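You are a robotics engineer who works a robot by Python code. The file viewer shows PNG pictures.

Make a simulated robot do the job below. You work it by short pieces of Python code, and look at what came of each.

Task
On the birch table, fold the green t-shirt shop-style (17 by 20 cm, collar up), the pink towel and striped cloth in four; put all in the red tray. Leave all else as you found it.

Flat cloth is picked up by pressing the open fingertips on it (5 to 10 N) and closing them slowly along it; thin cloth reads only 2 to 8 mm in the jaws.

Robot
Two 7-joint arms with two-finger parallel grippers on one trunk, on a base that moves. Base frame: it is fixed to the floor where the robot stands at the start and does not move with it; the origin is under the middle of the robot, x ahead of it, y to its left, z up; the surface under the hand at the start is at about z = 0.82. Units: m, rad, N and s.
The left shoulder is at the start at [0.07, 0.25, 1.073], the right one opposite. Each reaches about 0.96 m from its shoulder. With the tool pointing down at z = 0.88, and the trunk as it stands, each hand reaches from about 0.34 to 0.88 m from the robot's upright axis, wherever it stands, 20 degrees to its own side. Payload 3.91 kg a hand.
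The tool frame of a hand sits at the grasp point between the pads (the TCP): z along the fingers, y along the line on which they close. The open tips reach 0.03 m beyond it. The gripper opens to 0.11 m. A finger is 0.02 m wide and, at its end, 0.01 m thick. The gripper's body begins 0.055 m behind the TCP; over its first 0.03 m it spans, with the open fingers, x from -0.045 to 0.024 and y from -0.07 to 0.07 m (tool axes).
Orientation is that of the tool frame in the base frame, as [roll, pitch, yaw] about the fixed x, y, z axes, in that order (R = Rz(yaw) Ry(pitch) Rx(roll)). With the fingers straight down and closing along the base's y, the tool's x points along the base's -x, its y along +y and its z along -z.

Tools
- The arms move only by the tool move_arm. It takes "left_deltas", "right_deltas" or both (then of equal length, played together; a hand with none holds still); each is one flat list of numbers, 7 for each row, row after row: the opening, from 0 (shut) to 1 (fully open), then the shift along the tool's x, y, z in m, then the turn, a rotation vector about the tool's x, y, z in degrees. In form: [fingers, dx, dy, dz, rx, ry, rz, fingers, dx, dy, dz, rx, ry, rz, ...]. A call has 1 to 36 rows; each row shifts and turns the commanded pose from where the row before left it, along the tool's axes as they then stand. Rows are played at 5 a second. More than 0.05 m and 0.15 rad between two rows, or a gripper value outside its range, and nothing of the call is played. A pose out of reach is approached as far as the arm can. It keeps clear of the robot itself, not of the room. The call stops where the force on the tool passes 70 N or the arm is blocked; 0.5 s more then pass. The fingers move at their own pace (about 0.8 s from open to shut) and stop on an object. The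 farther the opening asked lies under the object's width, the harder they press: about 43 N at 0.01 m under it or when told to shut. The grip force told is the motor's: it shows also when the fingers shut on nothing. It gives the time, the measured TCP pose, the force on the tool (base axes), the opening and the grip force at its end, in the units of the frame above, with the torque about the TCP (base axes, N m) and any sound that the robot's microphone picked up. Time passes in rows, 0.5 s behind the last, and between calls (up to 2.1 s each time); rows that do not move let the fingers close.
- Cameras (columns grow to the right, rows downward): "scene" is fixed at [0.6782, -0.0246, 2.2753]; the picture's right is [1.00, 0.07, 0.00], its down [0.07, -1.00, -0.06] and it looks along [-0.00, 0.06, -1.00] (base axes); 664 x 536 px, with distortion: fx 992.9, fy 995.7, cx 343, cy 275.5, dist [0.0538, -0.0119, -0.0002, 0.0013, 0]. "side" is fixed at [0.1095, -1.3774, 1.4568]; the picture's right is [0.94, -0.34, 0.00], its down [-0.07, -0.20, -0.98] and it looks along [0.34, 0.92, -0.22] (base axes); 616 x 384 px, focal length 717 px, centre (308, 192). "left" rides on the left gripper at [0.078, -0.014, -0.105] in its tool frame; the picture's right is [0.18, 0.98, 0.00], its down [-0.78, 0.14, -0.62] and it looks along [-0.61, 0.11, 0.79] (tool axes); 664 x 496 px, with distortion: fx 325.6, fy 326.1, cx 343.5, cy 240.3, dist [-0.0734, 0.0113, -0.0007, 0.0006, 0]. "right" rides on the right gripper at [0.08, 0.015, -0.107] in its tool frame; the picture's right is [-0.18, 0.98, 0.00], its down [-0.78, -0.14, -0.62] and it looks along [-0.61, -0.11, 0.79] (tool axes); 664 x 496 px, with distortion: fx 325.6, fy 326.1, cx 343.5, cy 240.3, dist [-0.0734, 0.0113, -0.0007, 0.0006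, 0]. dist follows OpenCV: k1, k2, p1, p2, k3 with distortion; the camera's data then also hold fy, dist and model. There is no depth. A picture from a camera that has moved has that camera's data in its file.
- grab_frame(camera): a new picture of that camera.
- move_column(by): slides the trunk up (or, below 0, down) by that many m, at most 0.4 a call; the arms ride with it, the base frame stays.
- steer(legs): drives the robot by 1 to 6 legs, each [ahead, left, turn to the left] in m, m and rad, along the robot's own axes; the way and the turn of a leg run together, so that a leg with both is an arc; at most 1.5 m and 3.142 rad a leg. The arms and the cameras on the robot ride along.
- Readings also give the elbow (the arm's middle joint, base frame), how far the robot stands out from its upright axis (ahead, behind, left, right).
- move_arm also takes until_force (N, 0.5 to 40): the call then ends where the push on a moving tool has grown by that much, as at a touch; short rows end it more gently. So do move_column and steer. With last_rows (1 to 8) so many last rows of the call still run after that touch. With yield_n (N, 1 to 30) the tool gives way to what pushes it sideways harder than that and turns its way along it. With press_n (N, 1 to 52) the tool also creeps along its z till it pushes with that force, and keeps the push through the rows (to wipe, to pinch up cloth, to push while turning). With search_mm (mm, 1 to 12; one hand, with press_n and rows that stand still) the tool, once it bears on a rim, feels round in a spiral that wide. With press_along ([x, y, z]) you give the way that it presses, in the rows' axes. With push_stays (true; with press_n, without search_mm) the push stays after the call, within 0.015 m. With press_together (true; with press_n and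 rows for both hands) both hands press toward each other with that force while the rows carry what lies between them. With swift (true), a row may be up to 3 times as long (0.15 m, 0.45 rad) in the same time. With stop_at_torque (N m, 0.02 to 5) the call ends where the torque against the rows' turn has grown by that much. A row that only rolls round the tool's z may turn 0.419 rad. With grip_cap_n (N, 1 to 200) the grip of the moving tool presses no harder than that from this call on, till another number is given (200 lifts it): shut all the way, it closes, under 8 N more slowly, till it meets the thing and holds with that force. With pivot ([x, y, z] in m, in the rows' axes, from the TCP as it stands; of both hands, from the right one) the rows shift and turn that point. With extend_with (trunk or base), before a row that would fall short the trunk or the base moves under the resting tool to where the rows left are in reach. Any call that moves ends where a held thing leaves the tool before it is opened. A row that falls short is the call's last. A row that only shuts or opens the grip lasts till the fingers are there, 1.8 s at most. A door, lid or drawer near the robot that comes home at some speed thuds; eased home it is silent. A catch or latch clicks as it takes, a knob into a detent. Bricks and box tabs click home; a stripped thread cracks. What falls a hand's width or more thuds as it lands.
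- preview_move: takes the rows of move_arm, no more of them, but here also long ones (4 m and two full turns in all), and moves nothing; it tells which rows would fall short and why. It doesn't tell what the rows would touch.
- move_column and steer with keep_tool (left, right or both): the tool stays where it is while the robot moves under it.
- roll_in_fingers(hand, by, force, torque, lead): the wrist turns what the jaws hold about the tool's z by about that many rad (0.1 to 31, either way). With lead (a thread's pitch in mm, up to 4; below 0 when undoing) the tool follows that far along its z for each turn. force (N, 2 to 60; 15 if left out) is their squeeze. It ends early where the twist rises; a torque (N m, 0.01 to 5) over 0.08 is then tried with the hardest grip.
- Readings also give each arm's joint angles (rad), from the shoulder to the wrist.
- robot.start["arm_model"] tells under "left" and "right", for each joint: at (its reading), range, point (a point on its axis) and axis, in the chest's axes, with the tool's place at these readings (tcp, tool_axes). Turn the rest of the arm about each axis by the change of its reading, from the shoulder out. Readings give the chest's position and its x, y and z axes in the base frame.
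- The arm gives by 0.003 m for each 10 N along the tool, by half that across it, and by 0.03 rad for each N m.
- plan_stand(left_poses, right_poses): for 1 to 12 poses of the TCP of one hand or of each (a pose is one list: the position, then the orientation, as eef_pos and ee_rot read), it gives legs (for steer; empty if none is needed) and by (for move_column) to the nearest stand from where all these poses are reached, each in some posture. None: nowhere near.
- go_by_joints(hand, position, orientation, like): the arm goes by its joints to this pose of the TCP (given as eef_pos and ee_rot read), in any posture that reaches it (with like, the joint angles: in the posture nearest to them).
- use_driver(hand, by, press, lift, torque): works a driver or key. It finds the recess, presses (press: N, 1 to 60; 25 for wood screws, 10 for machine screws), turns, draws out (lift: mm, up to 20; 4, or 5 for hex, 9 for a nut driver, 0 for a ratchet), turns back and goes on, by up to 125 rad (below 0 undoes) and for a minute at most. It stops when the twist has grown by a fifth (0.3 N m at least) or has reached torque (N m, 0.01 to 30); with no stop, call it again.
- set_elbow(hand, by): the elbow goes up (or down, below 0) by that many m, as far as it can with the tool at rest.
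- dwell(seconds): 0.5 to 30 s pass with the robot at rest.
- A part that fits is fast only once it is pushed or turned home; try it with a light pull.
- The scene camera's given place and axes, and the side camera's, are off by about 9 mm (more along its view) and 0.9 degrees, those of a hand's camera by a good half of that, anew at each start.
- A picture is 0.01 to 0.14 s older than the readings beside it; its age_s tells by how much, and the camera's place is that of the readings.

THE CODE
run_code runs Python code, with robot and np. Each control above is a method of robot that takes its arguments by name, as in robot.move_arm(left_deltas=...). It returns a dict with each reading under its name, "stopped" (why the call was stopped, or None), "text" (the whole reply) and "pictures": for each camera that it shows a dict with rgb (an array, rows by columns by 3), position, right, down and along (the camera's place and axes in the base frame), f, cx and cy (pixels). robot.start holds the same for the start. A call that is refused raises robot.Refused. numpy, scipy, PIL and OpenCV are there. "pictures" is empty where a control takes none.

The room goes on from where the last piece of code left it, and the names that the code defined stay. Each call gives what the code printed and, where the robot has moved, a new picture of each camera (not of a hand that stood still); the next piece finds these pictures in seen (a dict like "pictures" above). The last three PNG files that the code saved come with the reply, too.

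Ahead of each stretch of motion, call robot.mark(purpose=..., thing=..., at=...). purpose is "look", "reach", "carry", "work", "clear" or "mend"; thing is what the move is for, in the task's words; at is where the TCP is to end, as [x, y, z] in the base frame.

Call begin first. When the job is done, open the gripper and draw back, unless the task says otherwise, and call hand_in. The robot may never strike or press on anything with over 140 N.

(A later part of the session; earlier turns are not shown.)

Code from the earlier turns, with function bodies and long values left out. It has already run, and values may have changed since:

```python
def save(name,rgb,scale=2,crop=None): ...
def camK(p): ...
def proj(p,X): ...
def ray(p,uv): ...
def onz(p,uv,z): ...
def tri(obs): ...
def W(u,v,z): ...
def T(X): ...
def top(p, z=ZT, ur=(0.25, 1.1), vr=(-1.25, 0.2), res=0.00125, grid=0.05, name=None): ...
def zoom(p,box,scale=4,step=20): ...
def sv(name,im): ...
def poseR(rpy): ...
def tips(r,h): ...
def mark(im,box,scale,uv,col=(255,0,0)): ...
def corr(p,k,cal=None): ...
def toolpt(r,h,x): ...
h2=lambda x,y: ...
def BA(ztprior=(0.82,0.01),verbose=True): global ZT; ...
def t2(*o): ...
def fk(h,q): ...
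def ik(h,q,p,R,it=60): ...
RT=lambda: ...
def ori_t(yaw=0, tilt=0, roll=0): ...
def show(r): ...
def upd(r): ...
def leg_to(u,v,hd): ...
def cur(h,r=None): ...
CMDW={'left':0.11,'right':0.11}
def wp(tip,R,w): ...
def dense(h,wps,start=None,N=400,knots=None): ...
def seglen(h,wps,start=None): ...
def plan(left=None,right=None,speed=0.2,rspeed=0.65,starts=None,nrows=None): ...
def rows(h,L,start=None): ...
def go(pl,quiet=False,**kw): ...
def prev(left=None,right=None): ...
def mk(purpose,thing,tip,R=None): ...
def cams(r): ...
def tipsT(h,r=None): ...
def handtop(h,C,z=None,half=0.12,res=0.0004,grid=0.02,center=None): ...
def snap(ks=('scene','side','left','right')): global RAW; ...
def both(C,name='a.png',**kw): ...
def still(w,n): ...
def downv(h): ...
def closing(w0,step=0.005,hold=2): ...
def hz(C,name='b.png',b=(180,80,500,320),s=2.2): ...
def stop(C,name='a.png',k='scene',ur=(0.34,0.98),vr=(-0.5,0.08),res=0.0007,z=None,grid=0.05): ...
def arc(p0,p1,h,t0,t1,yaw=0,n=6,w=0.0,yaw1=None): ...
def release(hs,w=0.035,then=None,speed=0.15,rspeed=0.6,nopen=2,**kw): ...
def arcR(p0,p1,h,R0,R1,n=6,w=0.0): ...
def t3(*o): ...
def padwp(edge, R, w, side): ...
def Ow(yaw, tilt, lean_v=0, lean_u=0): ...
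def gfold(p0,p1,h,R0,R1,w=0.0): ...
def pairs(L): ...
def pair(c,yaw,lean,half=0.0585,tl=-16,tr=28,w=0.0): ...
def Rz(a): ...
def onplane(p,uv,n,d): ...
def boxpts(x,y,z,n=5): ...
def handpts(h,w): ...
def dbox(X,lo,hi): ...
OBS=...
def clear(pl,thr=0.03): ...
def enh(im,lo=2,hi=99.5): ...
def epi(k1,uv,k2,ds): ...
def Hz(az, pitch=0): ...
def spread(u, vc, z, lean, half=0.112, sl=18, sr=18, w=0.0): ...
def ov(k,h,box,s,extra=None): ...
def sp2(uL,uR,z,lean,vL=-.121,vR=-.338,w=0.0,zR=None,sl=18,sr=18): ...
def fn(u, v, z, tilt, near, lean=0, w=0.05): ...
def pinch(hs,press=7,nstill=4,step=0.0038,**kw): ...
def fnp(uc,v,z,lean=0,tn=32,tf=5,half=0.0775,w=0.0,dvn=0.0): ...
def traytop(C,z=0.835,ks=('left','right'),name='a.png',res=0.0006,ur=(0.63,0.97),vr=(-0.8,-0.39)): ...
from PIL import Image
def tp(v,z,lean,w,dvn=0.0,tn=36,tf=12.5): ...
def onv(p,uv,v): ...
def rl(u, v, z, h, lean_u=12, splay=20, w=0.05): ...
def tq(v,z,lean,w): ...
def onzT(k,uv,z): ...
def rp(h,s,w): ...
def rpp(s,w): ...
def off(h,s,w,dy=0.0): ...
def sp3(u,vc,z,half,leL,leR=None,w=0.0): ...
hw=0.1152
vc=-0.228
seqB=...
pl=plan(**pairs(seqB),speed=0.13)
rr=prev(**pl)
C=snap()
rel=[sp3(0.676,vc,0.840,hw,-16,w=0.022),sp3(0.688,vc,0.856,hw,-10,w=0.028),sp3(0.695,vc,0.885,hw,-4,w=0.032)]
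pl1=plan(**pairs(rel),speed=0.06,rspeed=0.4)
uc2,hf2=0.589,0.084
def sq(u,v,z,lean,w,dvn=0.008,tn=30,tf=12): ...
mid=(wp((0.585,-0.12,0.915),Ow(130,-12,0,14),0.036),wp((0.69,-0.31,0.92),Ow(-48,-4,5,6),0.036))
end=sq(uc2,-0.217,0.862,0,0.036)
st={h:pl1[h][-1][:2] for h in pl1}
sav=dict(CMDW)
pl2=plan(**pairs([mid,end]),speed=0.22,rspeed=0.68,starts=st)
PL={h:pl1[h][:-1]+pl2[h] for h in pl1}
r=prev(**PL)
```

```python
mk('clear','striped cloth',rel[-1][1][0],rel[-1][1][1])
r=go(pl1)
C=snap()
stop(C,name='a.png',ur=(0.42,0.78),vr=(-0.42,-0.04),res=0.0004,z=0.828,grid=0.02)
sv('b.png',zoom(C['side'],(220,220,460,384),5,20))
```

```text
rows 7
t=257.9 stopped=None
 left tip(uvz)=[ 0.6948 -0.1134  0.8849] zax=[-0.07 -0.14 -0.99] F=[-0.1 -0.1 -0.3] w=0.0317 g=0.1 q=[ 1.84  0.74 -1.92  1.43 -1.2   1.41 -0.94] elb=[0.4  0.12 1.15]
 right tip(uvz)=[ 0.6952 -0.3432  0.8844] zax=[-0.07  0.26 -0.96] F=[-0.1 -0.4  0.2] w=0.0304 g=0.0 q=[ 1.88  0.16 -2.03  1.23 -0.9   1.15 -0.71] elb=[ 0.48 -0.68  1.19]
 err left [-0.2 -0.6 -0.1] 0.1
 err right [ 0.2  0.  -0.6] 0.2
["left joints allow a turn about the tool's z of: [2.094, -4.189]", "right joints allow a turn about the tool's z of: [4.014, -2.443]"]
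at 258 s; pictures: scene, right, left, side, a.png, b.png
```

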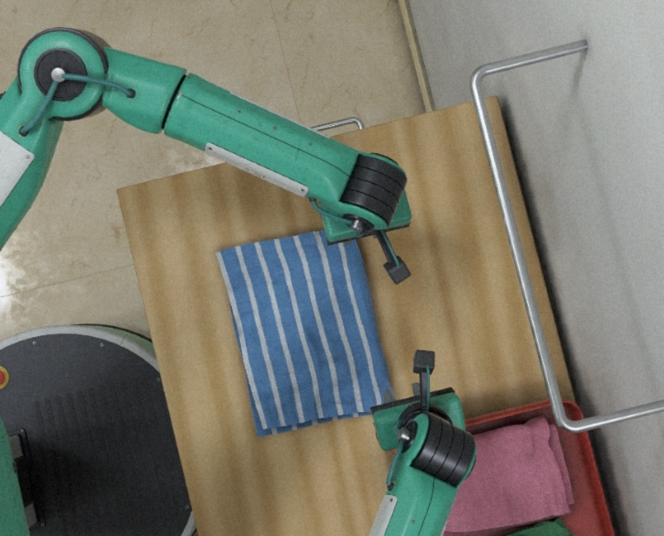

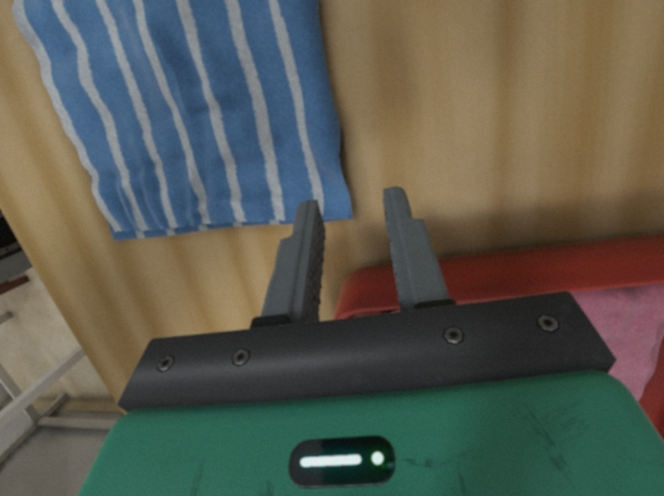

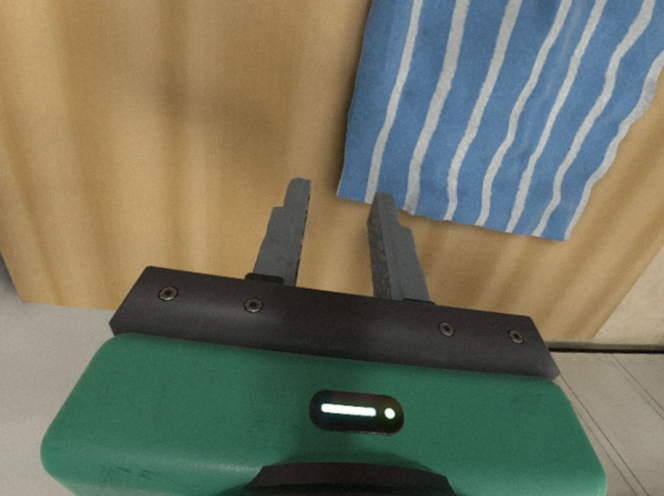

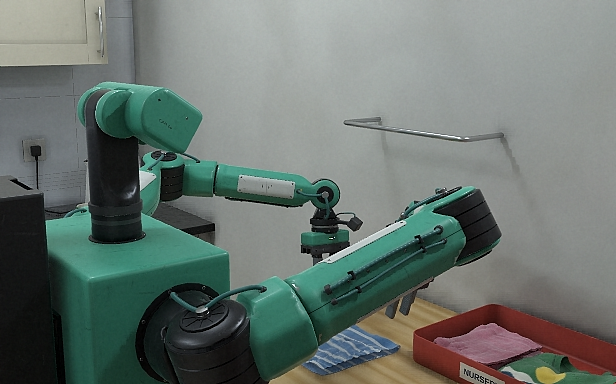

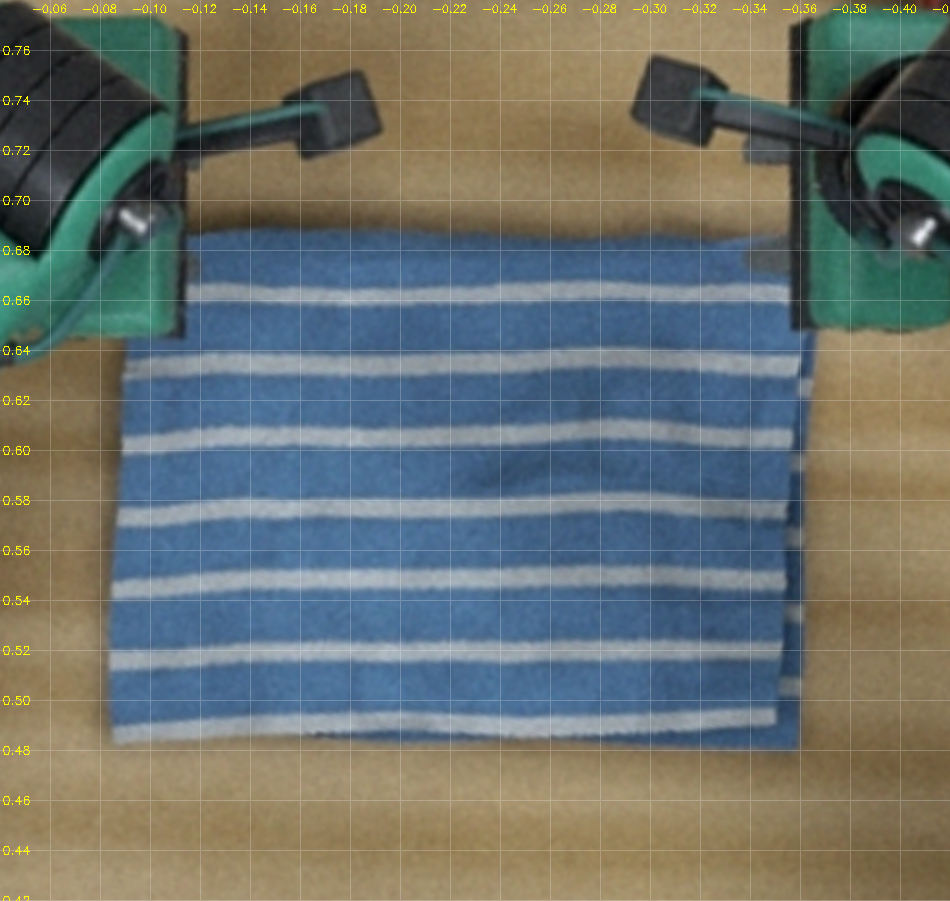

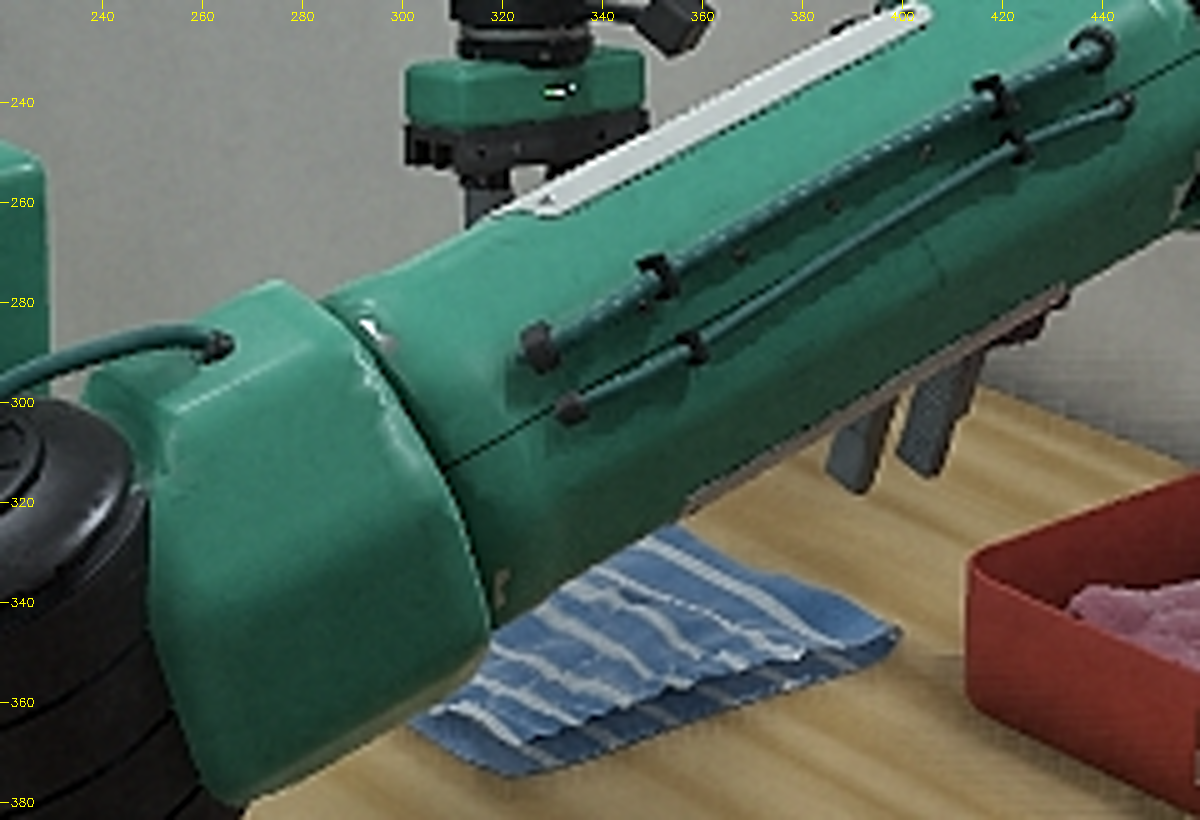

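```python
uc2,hf2=0.588,0.0775
def sq(u,v,z,lean,w,dvn=0.0065,tn=35,tf=10): return fnp(u,v,z,lean,tn,tf,hf2,w,dvn)
mid=(wp((0.575,-0.12,0.91),Ow(130,-14,0,18),0.036),wp((0.695,-0.31,0.91),Ow(-48,-5,5,4),0.036))
end=sq(uc2,-0.218,0.852,0,0.036)
pl2=plan(**pairs([mid,end]),speed=0.22,rspeed=0.68);clear(pl2,0.05)
rr=prev(**pl2)
if 'every row' in rr['text']:
    mk('reach','striped cloth',end[1][0],end[1][1])
    r=go(pl2)
C=snap()
traytop(C,z=0.83,ks=('left','right'),name='c.png',res=0.0005,ur=(0.44,0.74),vr=(-0.42,-0.04))
```

```text
left {}
right {}
hands 0.02 14
every row is in reach
rows 15
t=261.3 stopped=None
 left tip(uvz)=[ 0.5109 -0.2111  0.8557] zax=[ 0.57  0.   -0.82] F=[-0.   0.3  0.1] w=0.0349 g=0.0 q=[ 1.78  0.83 -1.92  2.46 -2.26  1.41  1.75] elb=[0.38 0.15 1.12]
 right tip(uvz)=[ 0.6653 -0.2171  0.8523] zax=[ 0.18 -0.01 -0.98] F=[-0.1  0.8  0.3] w=0.0365 g=0.0 q=[ 1.84 -0.19 -1.99  1.13 -1.29  1.22 -1.89] elb=[ 0.47 -0.54  1.17]
 err left [0.4 0.4 0.7] 0.2
 err right [-0.2  0.9  0.3] 0.5
["left joints allow a turn about the tool's z of: [5.061, -1.92]", "right joints allow a turn about the tool's z of: [4.014, -1.047]"]
at 261 s; pictures: scene, right, left, side, c.png
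```

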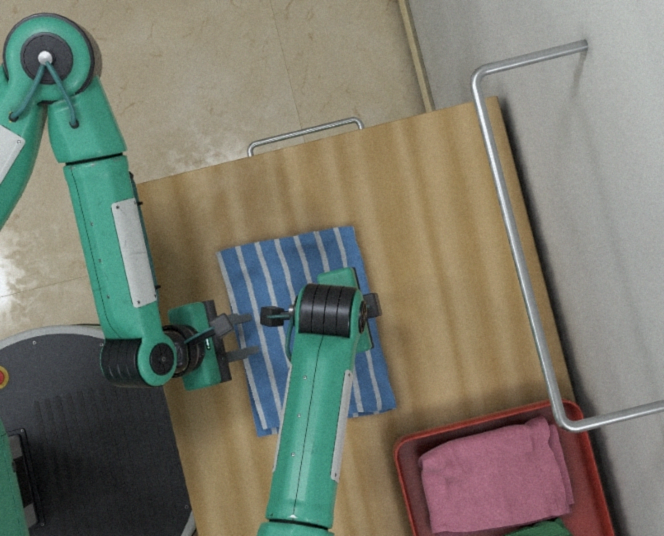

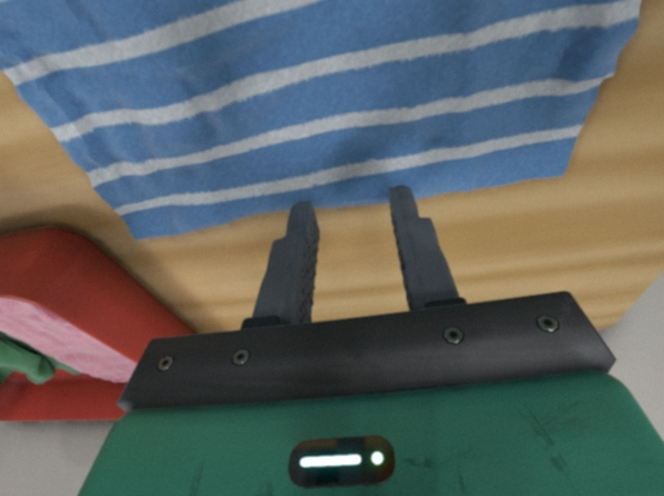

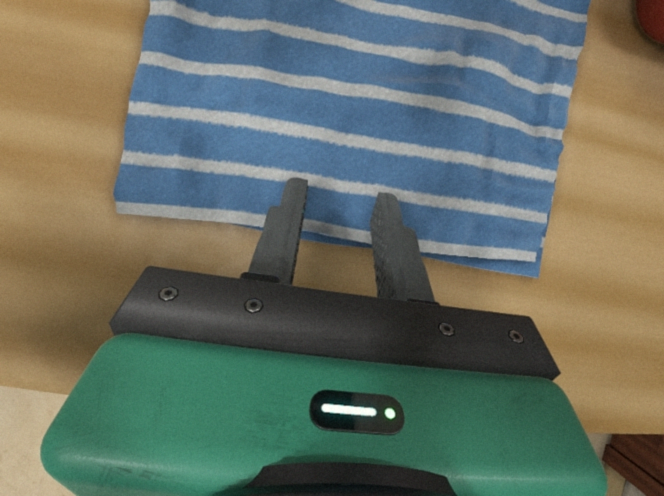

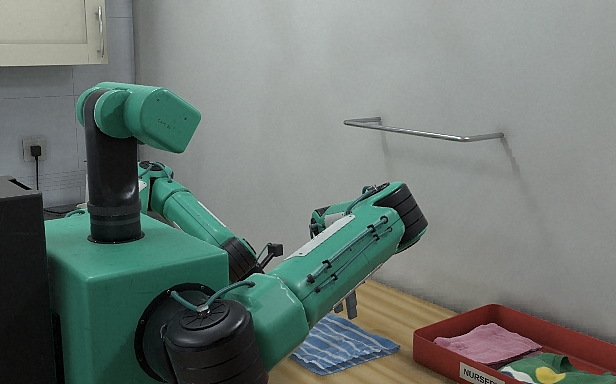

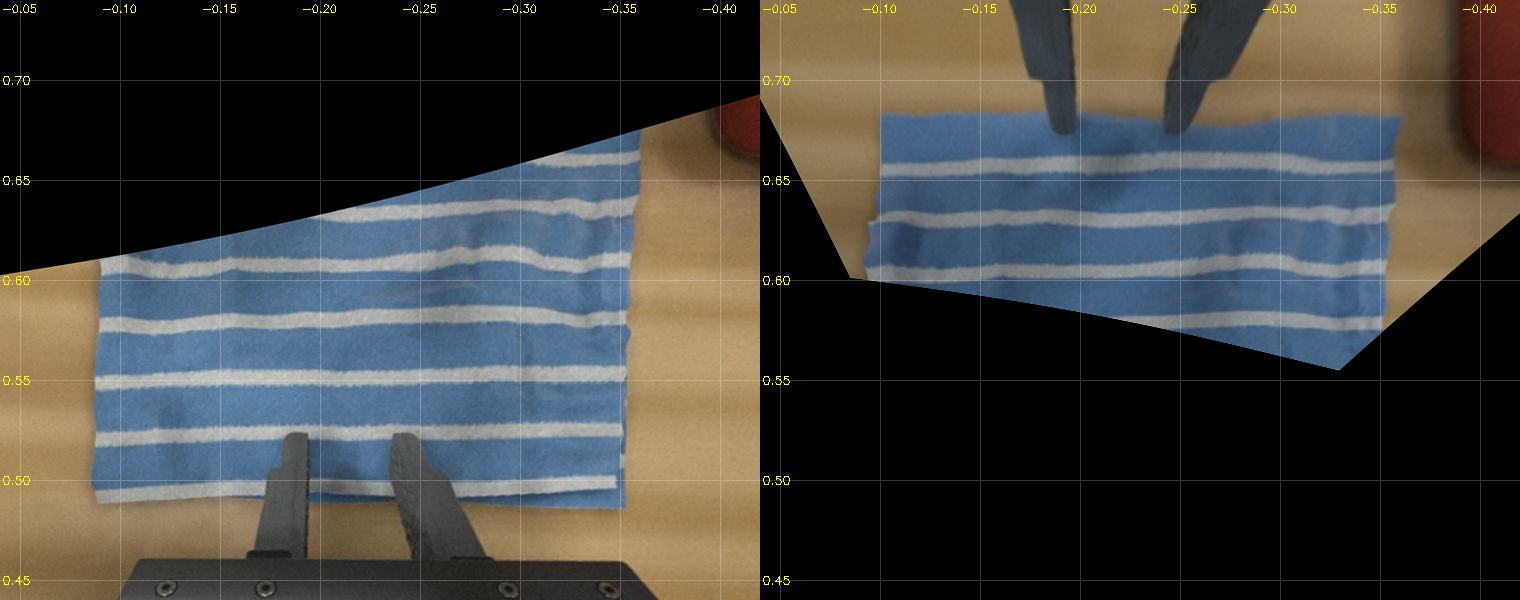

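```python
n=fn(0.515,-0.2105,0.8325,35,True,0,0.036);f=fn(0.666,-0.2195,0.8255,10,False,0,0.036)
pl=plan(left=[n],right=[f],speed=0.07);clear(pl,0.03)
mk('reach','striped cloth',f[0],f[1])
r=go(pl)
if not r['stopped']:
    r=pinch({'left':0,'right':0},press=7)
C=snap()
Image.fromarray(np.hstack([C['left']['rgb'],C['right']['rgb']])).resize((1992,744),Image.LANCZOS).save('a.png')
```

```text
left {}
right {}
hands 0.02 0
rows 4
t=262.6 stopped=None
 left tip(uvz)=[ 0.5146 -0.211   0.832 ] zax=[ 0.57  0.   -0.82] F=[-0.2  0.2  0.1] w=0.0349 g=0.0 q=[ 1.74  0.82 -1.97  2.44 -2.33  1.39  1.77] elb=[0.38 0.15 1.11]
 right tip(uvz)=[ 0.6661 -0.2199  0.8249] zax=[ 0.17  0.   -0.99] F=[-0.4  0.4  0.4] w=0.0365 g=0.1 q=[ 1.8  -0.18 -2.01  1.14 -1.31  1.18 -1.89] elb=[ 0.48 -0.55  1.15]
 err left [-0.4 -0.5 -0.5] 0.2
 err right [ 0.1 -0.4 -0.6] 0.4
["left joints allow a turn about the tool's z of: [5.061, -2.094]", "right joints allow a turn about the tool's z of: [4.014, -1.047]"]
t=270.4 stopped=None
 left tip(uvz)=[ 0.5197 -0.2113  0.8278] zax=[ 0.58  0.   -0.82] F=[ 0.1 -1.8  6.8] w=0.0048 g=4.4 q=[ 1.72  0.82 -1.96  2.42 -2.34  1.38  1.75] elb=[0.39 0.14 1.11]
 right tip(uvz)=[ 0.6672 -0.2198  0.8197] zax=[ 0.17  0.   -0.99] F=[0.7 1.9 8.7] w=0.0026 g=5.1 q=[ 1.79 -0.19 -2.01  1.13 -1.32  1.18 -1.89] elb=[ 0.48 -0.54  1.15]
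at 270 s; pictures: scene, right, left, side, a.png
```

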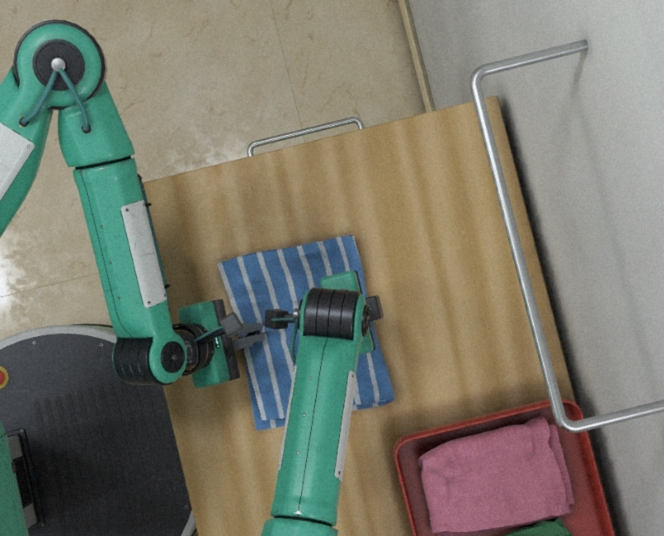

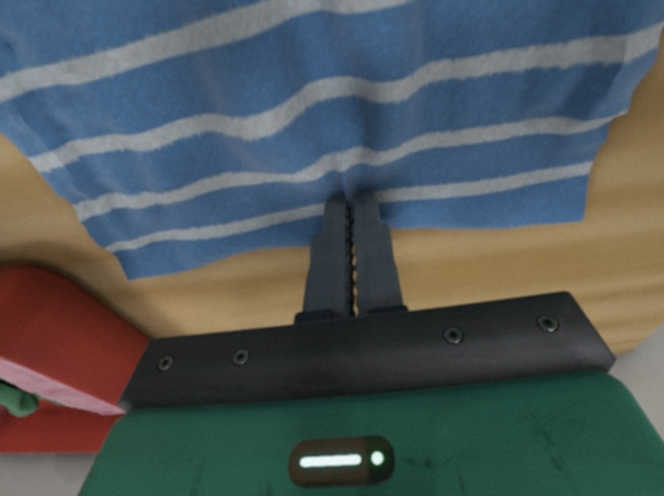

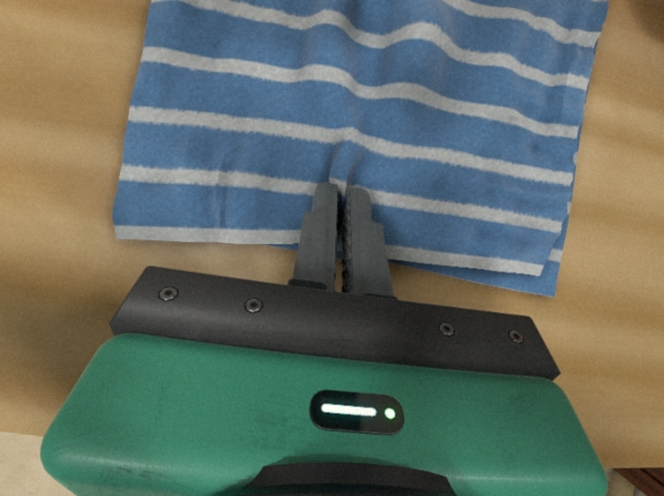

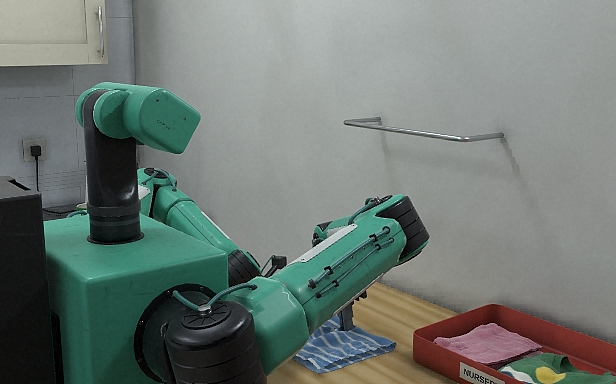

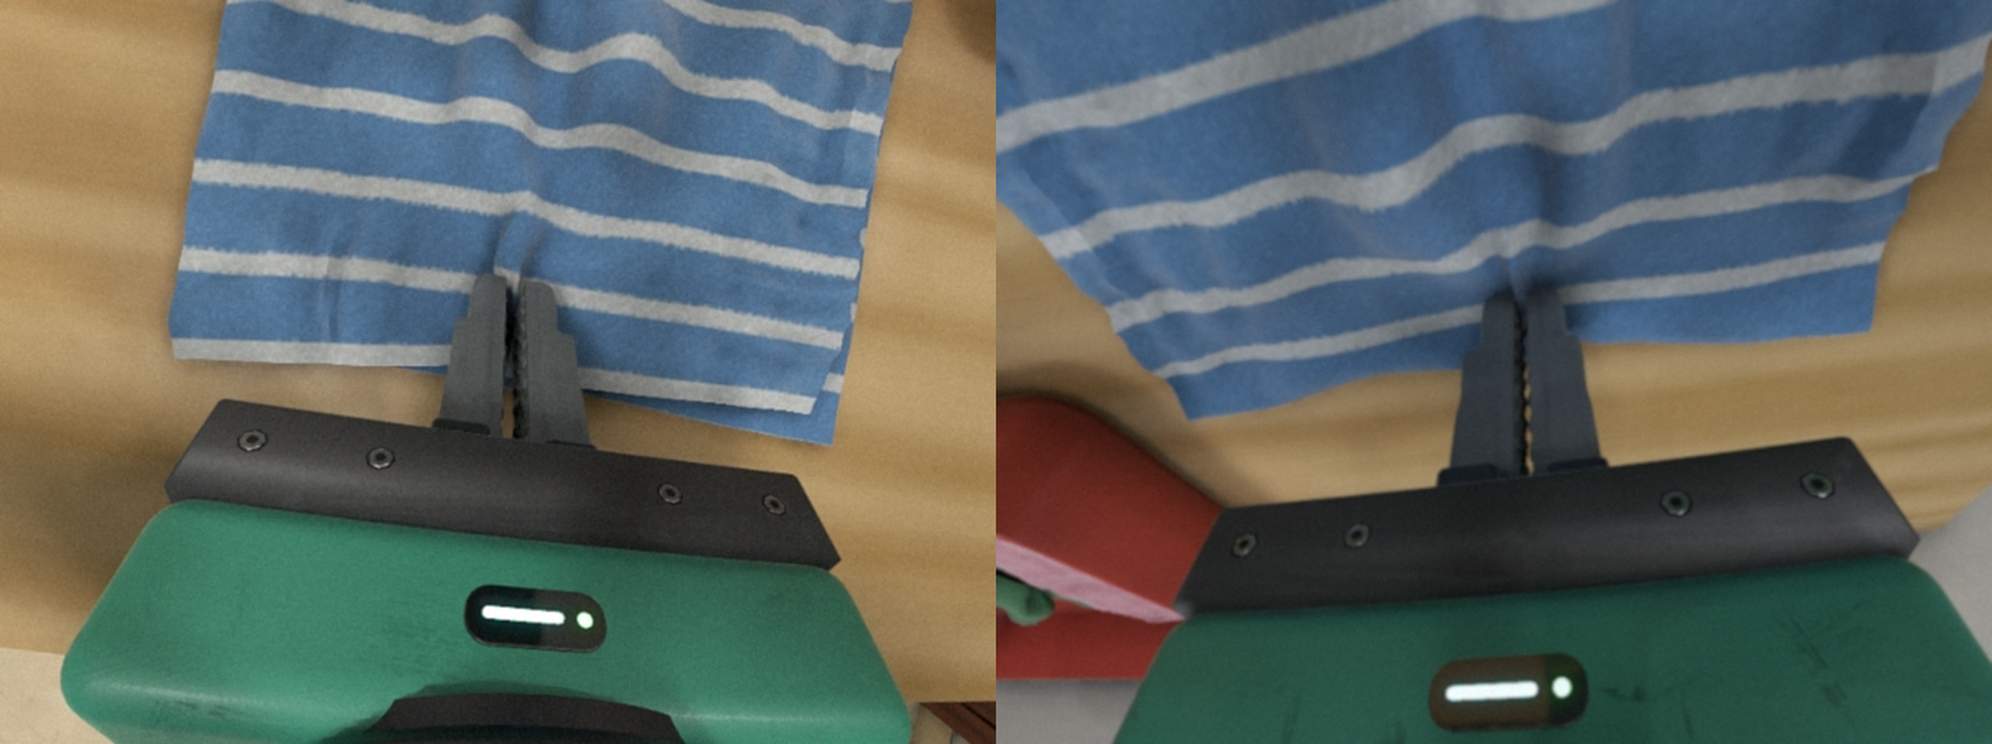

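```python
uc2,hf2=0.5925,0.0752
def sq(u,v,z,lean,w,dvn=0.004,tn=35,tf=10): return fnp(u,v,z,lean,tn,tf,hf2,w,dvn)
seq=[sq(uc2,-0.2195,0.875,0,0.0,0.007)]
pl=plan(**pairs(seq),speed=0.1)
mk('work','striped cloth',seq[-1][1][0],seq[-1][1][1])
r=go(pl)
C=snap()
Image.fromarray(np.hstack([C['left']['rgb'],C['right']['rgb']])).resize((1992,744),Image.LANCZOS).save('a.png')
sv('b.png',zoom(C['side'],(260,260,440,384),6,20))
```

```text
rows 5
t=271.9 stopped=None
 left tip(uvz)=[ 0.5184 -0.2114  0.8746] zax=[ 0.57 -0.   -0.82] F=[ 0.1  0.1 -0.3] w=0.0032 g=42.8 q=[ 1.82  0.84 -1.89  2.45 -2.19  1.41  1.71] elb=[0.38 0.15 1.14]
 right tip(uvz)=[ 0.6682 -0.2194  0.8711] zax=[ 0.17  0.   -0.99] F=[-0.1  0.3  0.2] w=0.0026 g=4.4 q=[ 1.86 -0.18 -1.96  1.13 -1.29  1.25 -1.91] elb=[ 0.47 -0.55  1.18]
 err left [ 1.1  1.1 -3.4] 0.3
 err right [ 0.5  0.1 -3.9] 0.3
["left joints allow a turn about the tool's z of: [5.061, -1.396]", "right joints allow a turn about the tool's z of: [4.189, -1.047]"]
at 272 s; pictures: scene, right, left, side, a.png, b.png
```

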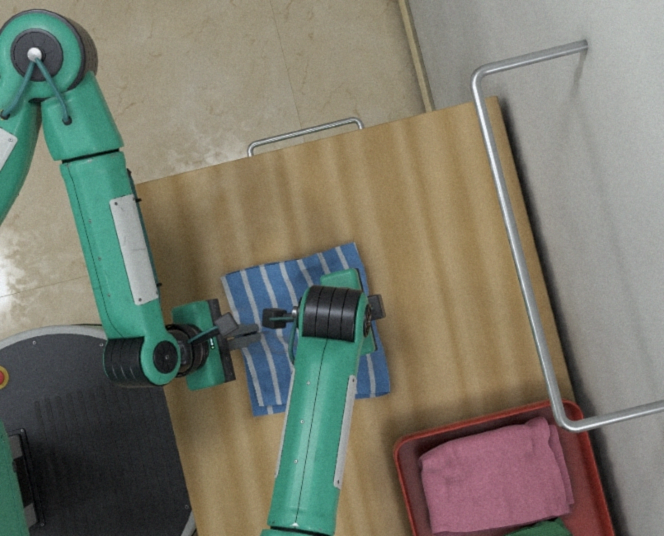

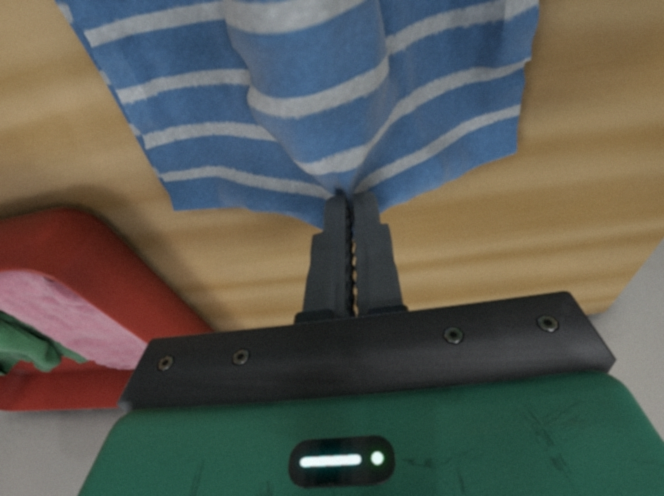

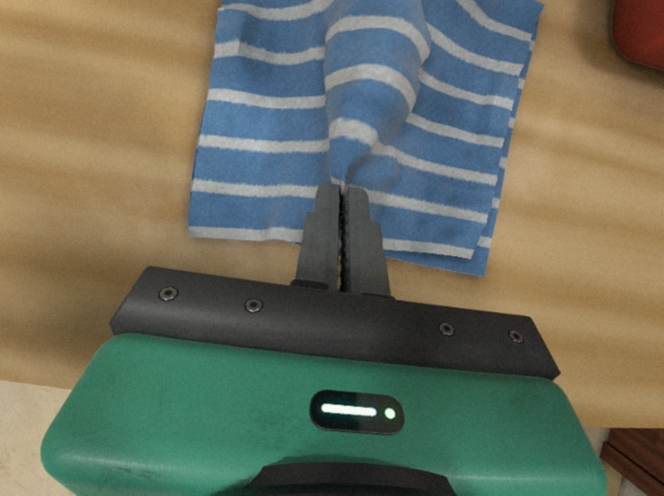

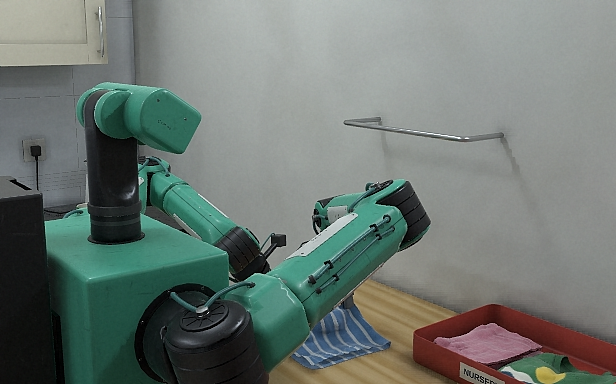

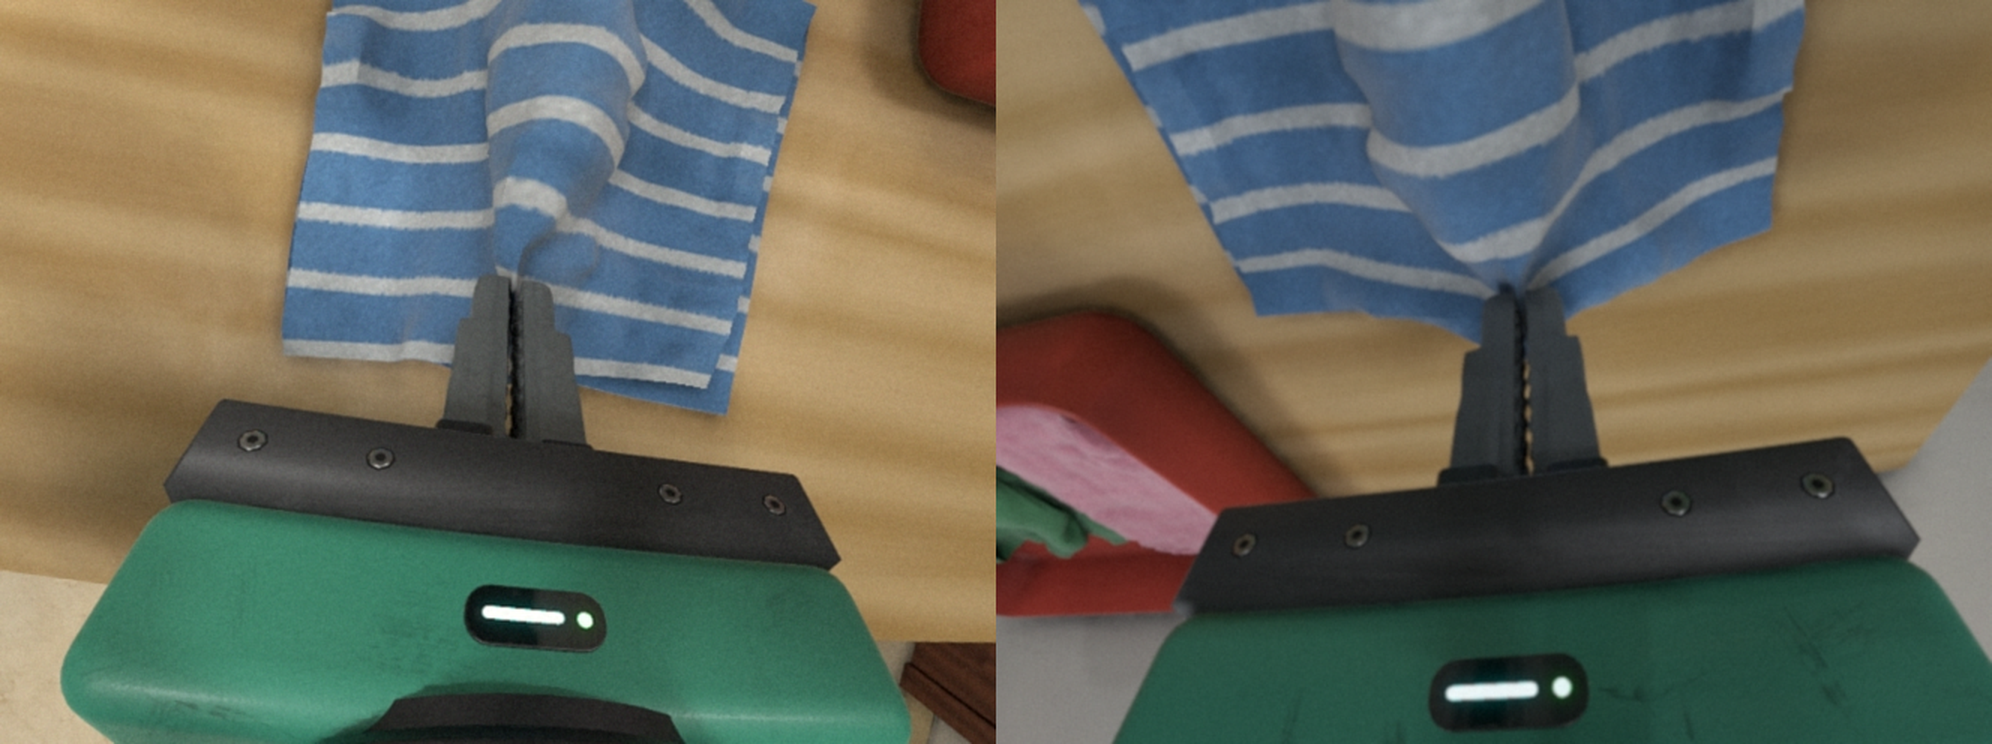

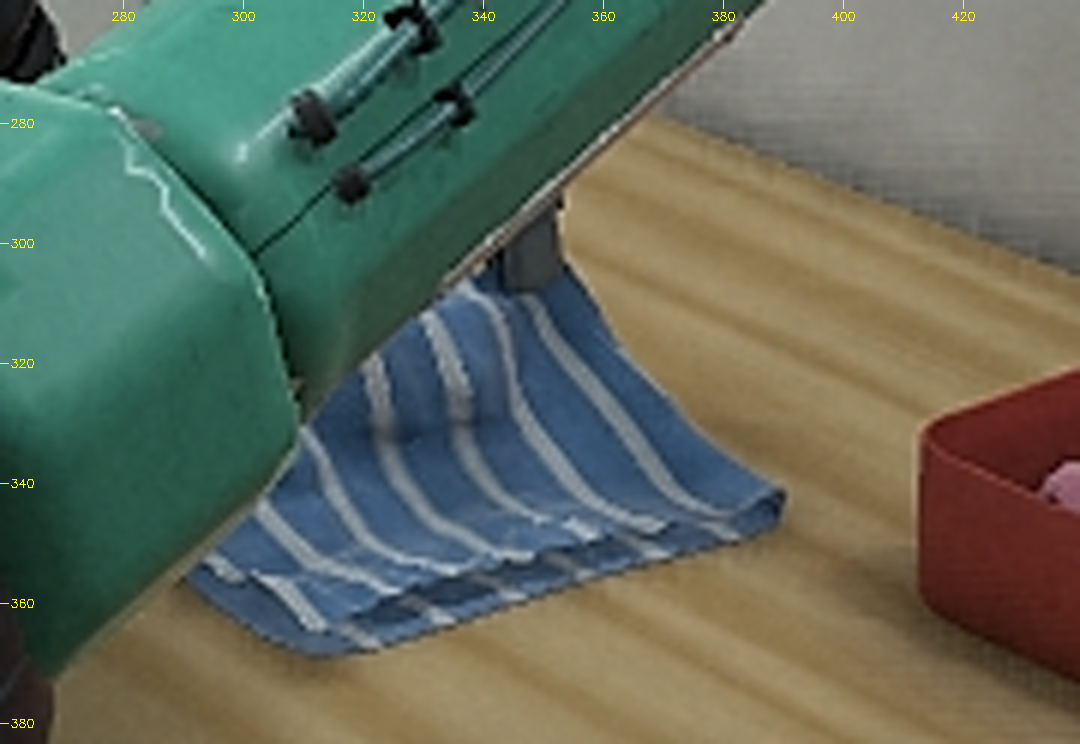

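```python
seq=[sq(0.598,-0.228,0.965,3,0.0,0.005),sq(0.645,-0.30,1.025,10,0.0,0.003),sq(0.735,-0.385,1.03,19,0.0,0.001,35,12),sq(0.796,-0.412,1.012,22,0.0,0.0,35.5,12.5)]
pl=plan(**pairs(seq),speed=0.18);clear(pl,0.06);print(len(pl['left']))
rr=prev(**pl)
lay=[sq(0.796,-0.428,0.975,22,0.0,0,35.5,12.5),sq(0.796,-0.462,0.950,22,0.0,0,35.5,12.5),sq(0.796,-0.505,0.913,21,0.0,0,35.5,12.5),sq(0.796,-0.548,0.868,20,0.0,0,35.5,12.5),sq(0.796,-0.57,0.90,8,0.02,0,35.5,12.5)]
rr=prev(**pairs(seq+lay))
```

```text
left {}
right {'wall': (0.036, 12), 'rail': (0.015, 9), 'brR': (0.015, 9)}
hands 0.016 6
13
every row is in reach
every row is in reach
at 272 s; pictures: scene, side
```

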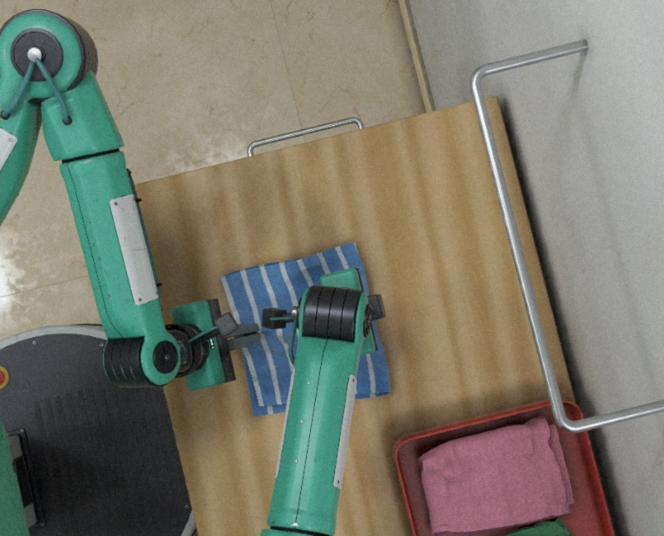

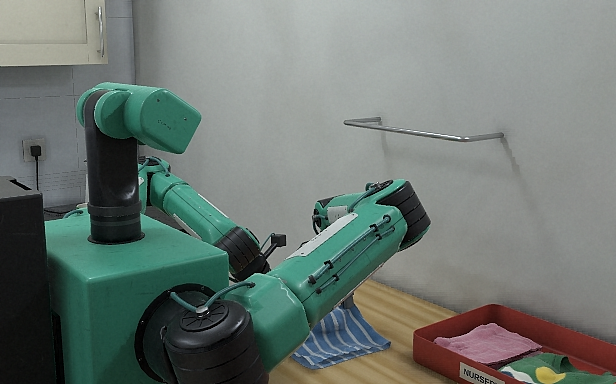

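```python
seq=[sq(0.597,-0.230,0.965,4,0.0,0.005),sq(0.635,-0.32,1.02,14,0.0,0.003),sq(0.722,-0.408,1.025,24,0.0,0.001,35,12),sq(0.796,-0.422,1.012,26,0.0,0.0,35.5,12.5)]
pl=plan(**pairs(seq),speed=0.18);clear(pl,0.06);print(len(pl['left']))
rr=prev(**pl)
dmin=min(dbox(p+handpts('right',0.004)@R.T,*OBS[k]) for p,R,w in pl['right'] for k in('rail','brR'))
print(dmin)
if 'every row' in rr['text'] and dmin>0.035:
    mk('carry','striped cloth',seq[-1][1][0],seq[-1][1][1])
    r=go(pl)
C=snap()
Image.fromarray(np.hstack([C['left']['rgb'],C['right']['rgb']])).resize((1992,744),Image.LANCZOS).save('a.png')
sv('b.png',zoom(C['side'],(380,220,576,384),6,20))
```

```text
left {}
right {'wall': (0.036, 13), 'rail': (0.054, 10), 'brR': (0.054, 10)}
hands 0.016 6
14
every row is in reach
0.054183179210786026
rows 14
t=275.8 stopped=None
 left tip(uvz)=[ 0.7216 -0.421   1.0152] zax=[ 0.58  0.36 -0.73] F=[ 0.3  0.3 -0.1] w=0.0029 g=43.1 q=[ 1.98  0.   -1.84  1.37 -1.83  1.63  1.18] elb=[ 0.47 -0.15  1.23]
 right tip(uvz)=[ 0.8727 -0.4213  1.0127] zax=[ 0.22  0.43 -0.88] F=[-0.3  0.1  0.5] w=0.0026 g=4.8 q=[ 1.78  0.13 -1.65  0.62 -1.11  1.3  -2.64] elb=[ 0.49 -0.67  1.16]
 err left [0.8 1.  0.2] 0.4
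 err right [1.5 0.7 0.7] 0.4
["left joints allow a turn about the tool's z of: [4.189, -2.094]", "right joints allow a turn about the tool's z of: [5.76, -0.349]"]
at 276 s; pictures: scene, right, left, side, a.png, b.png
```

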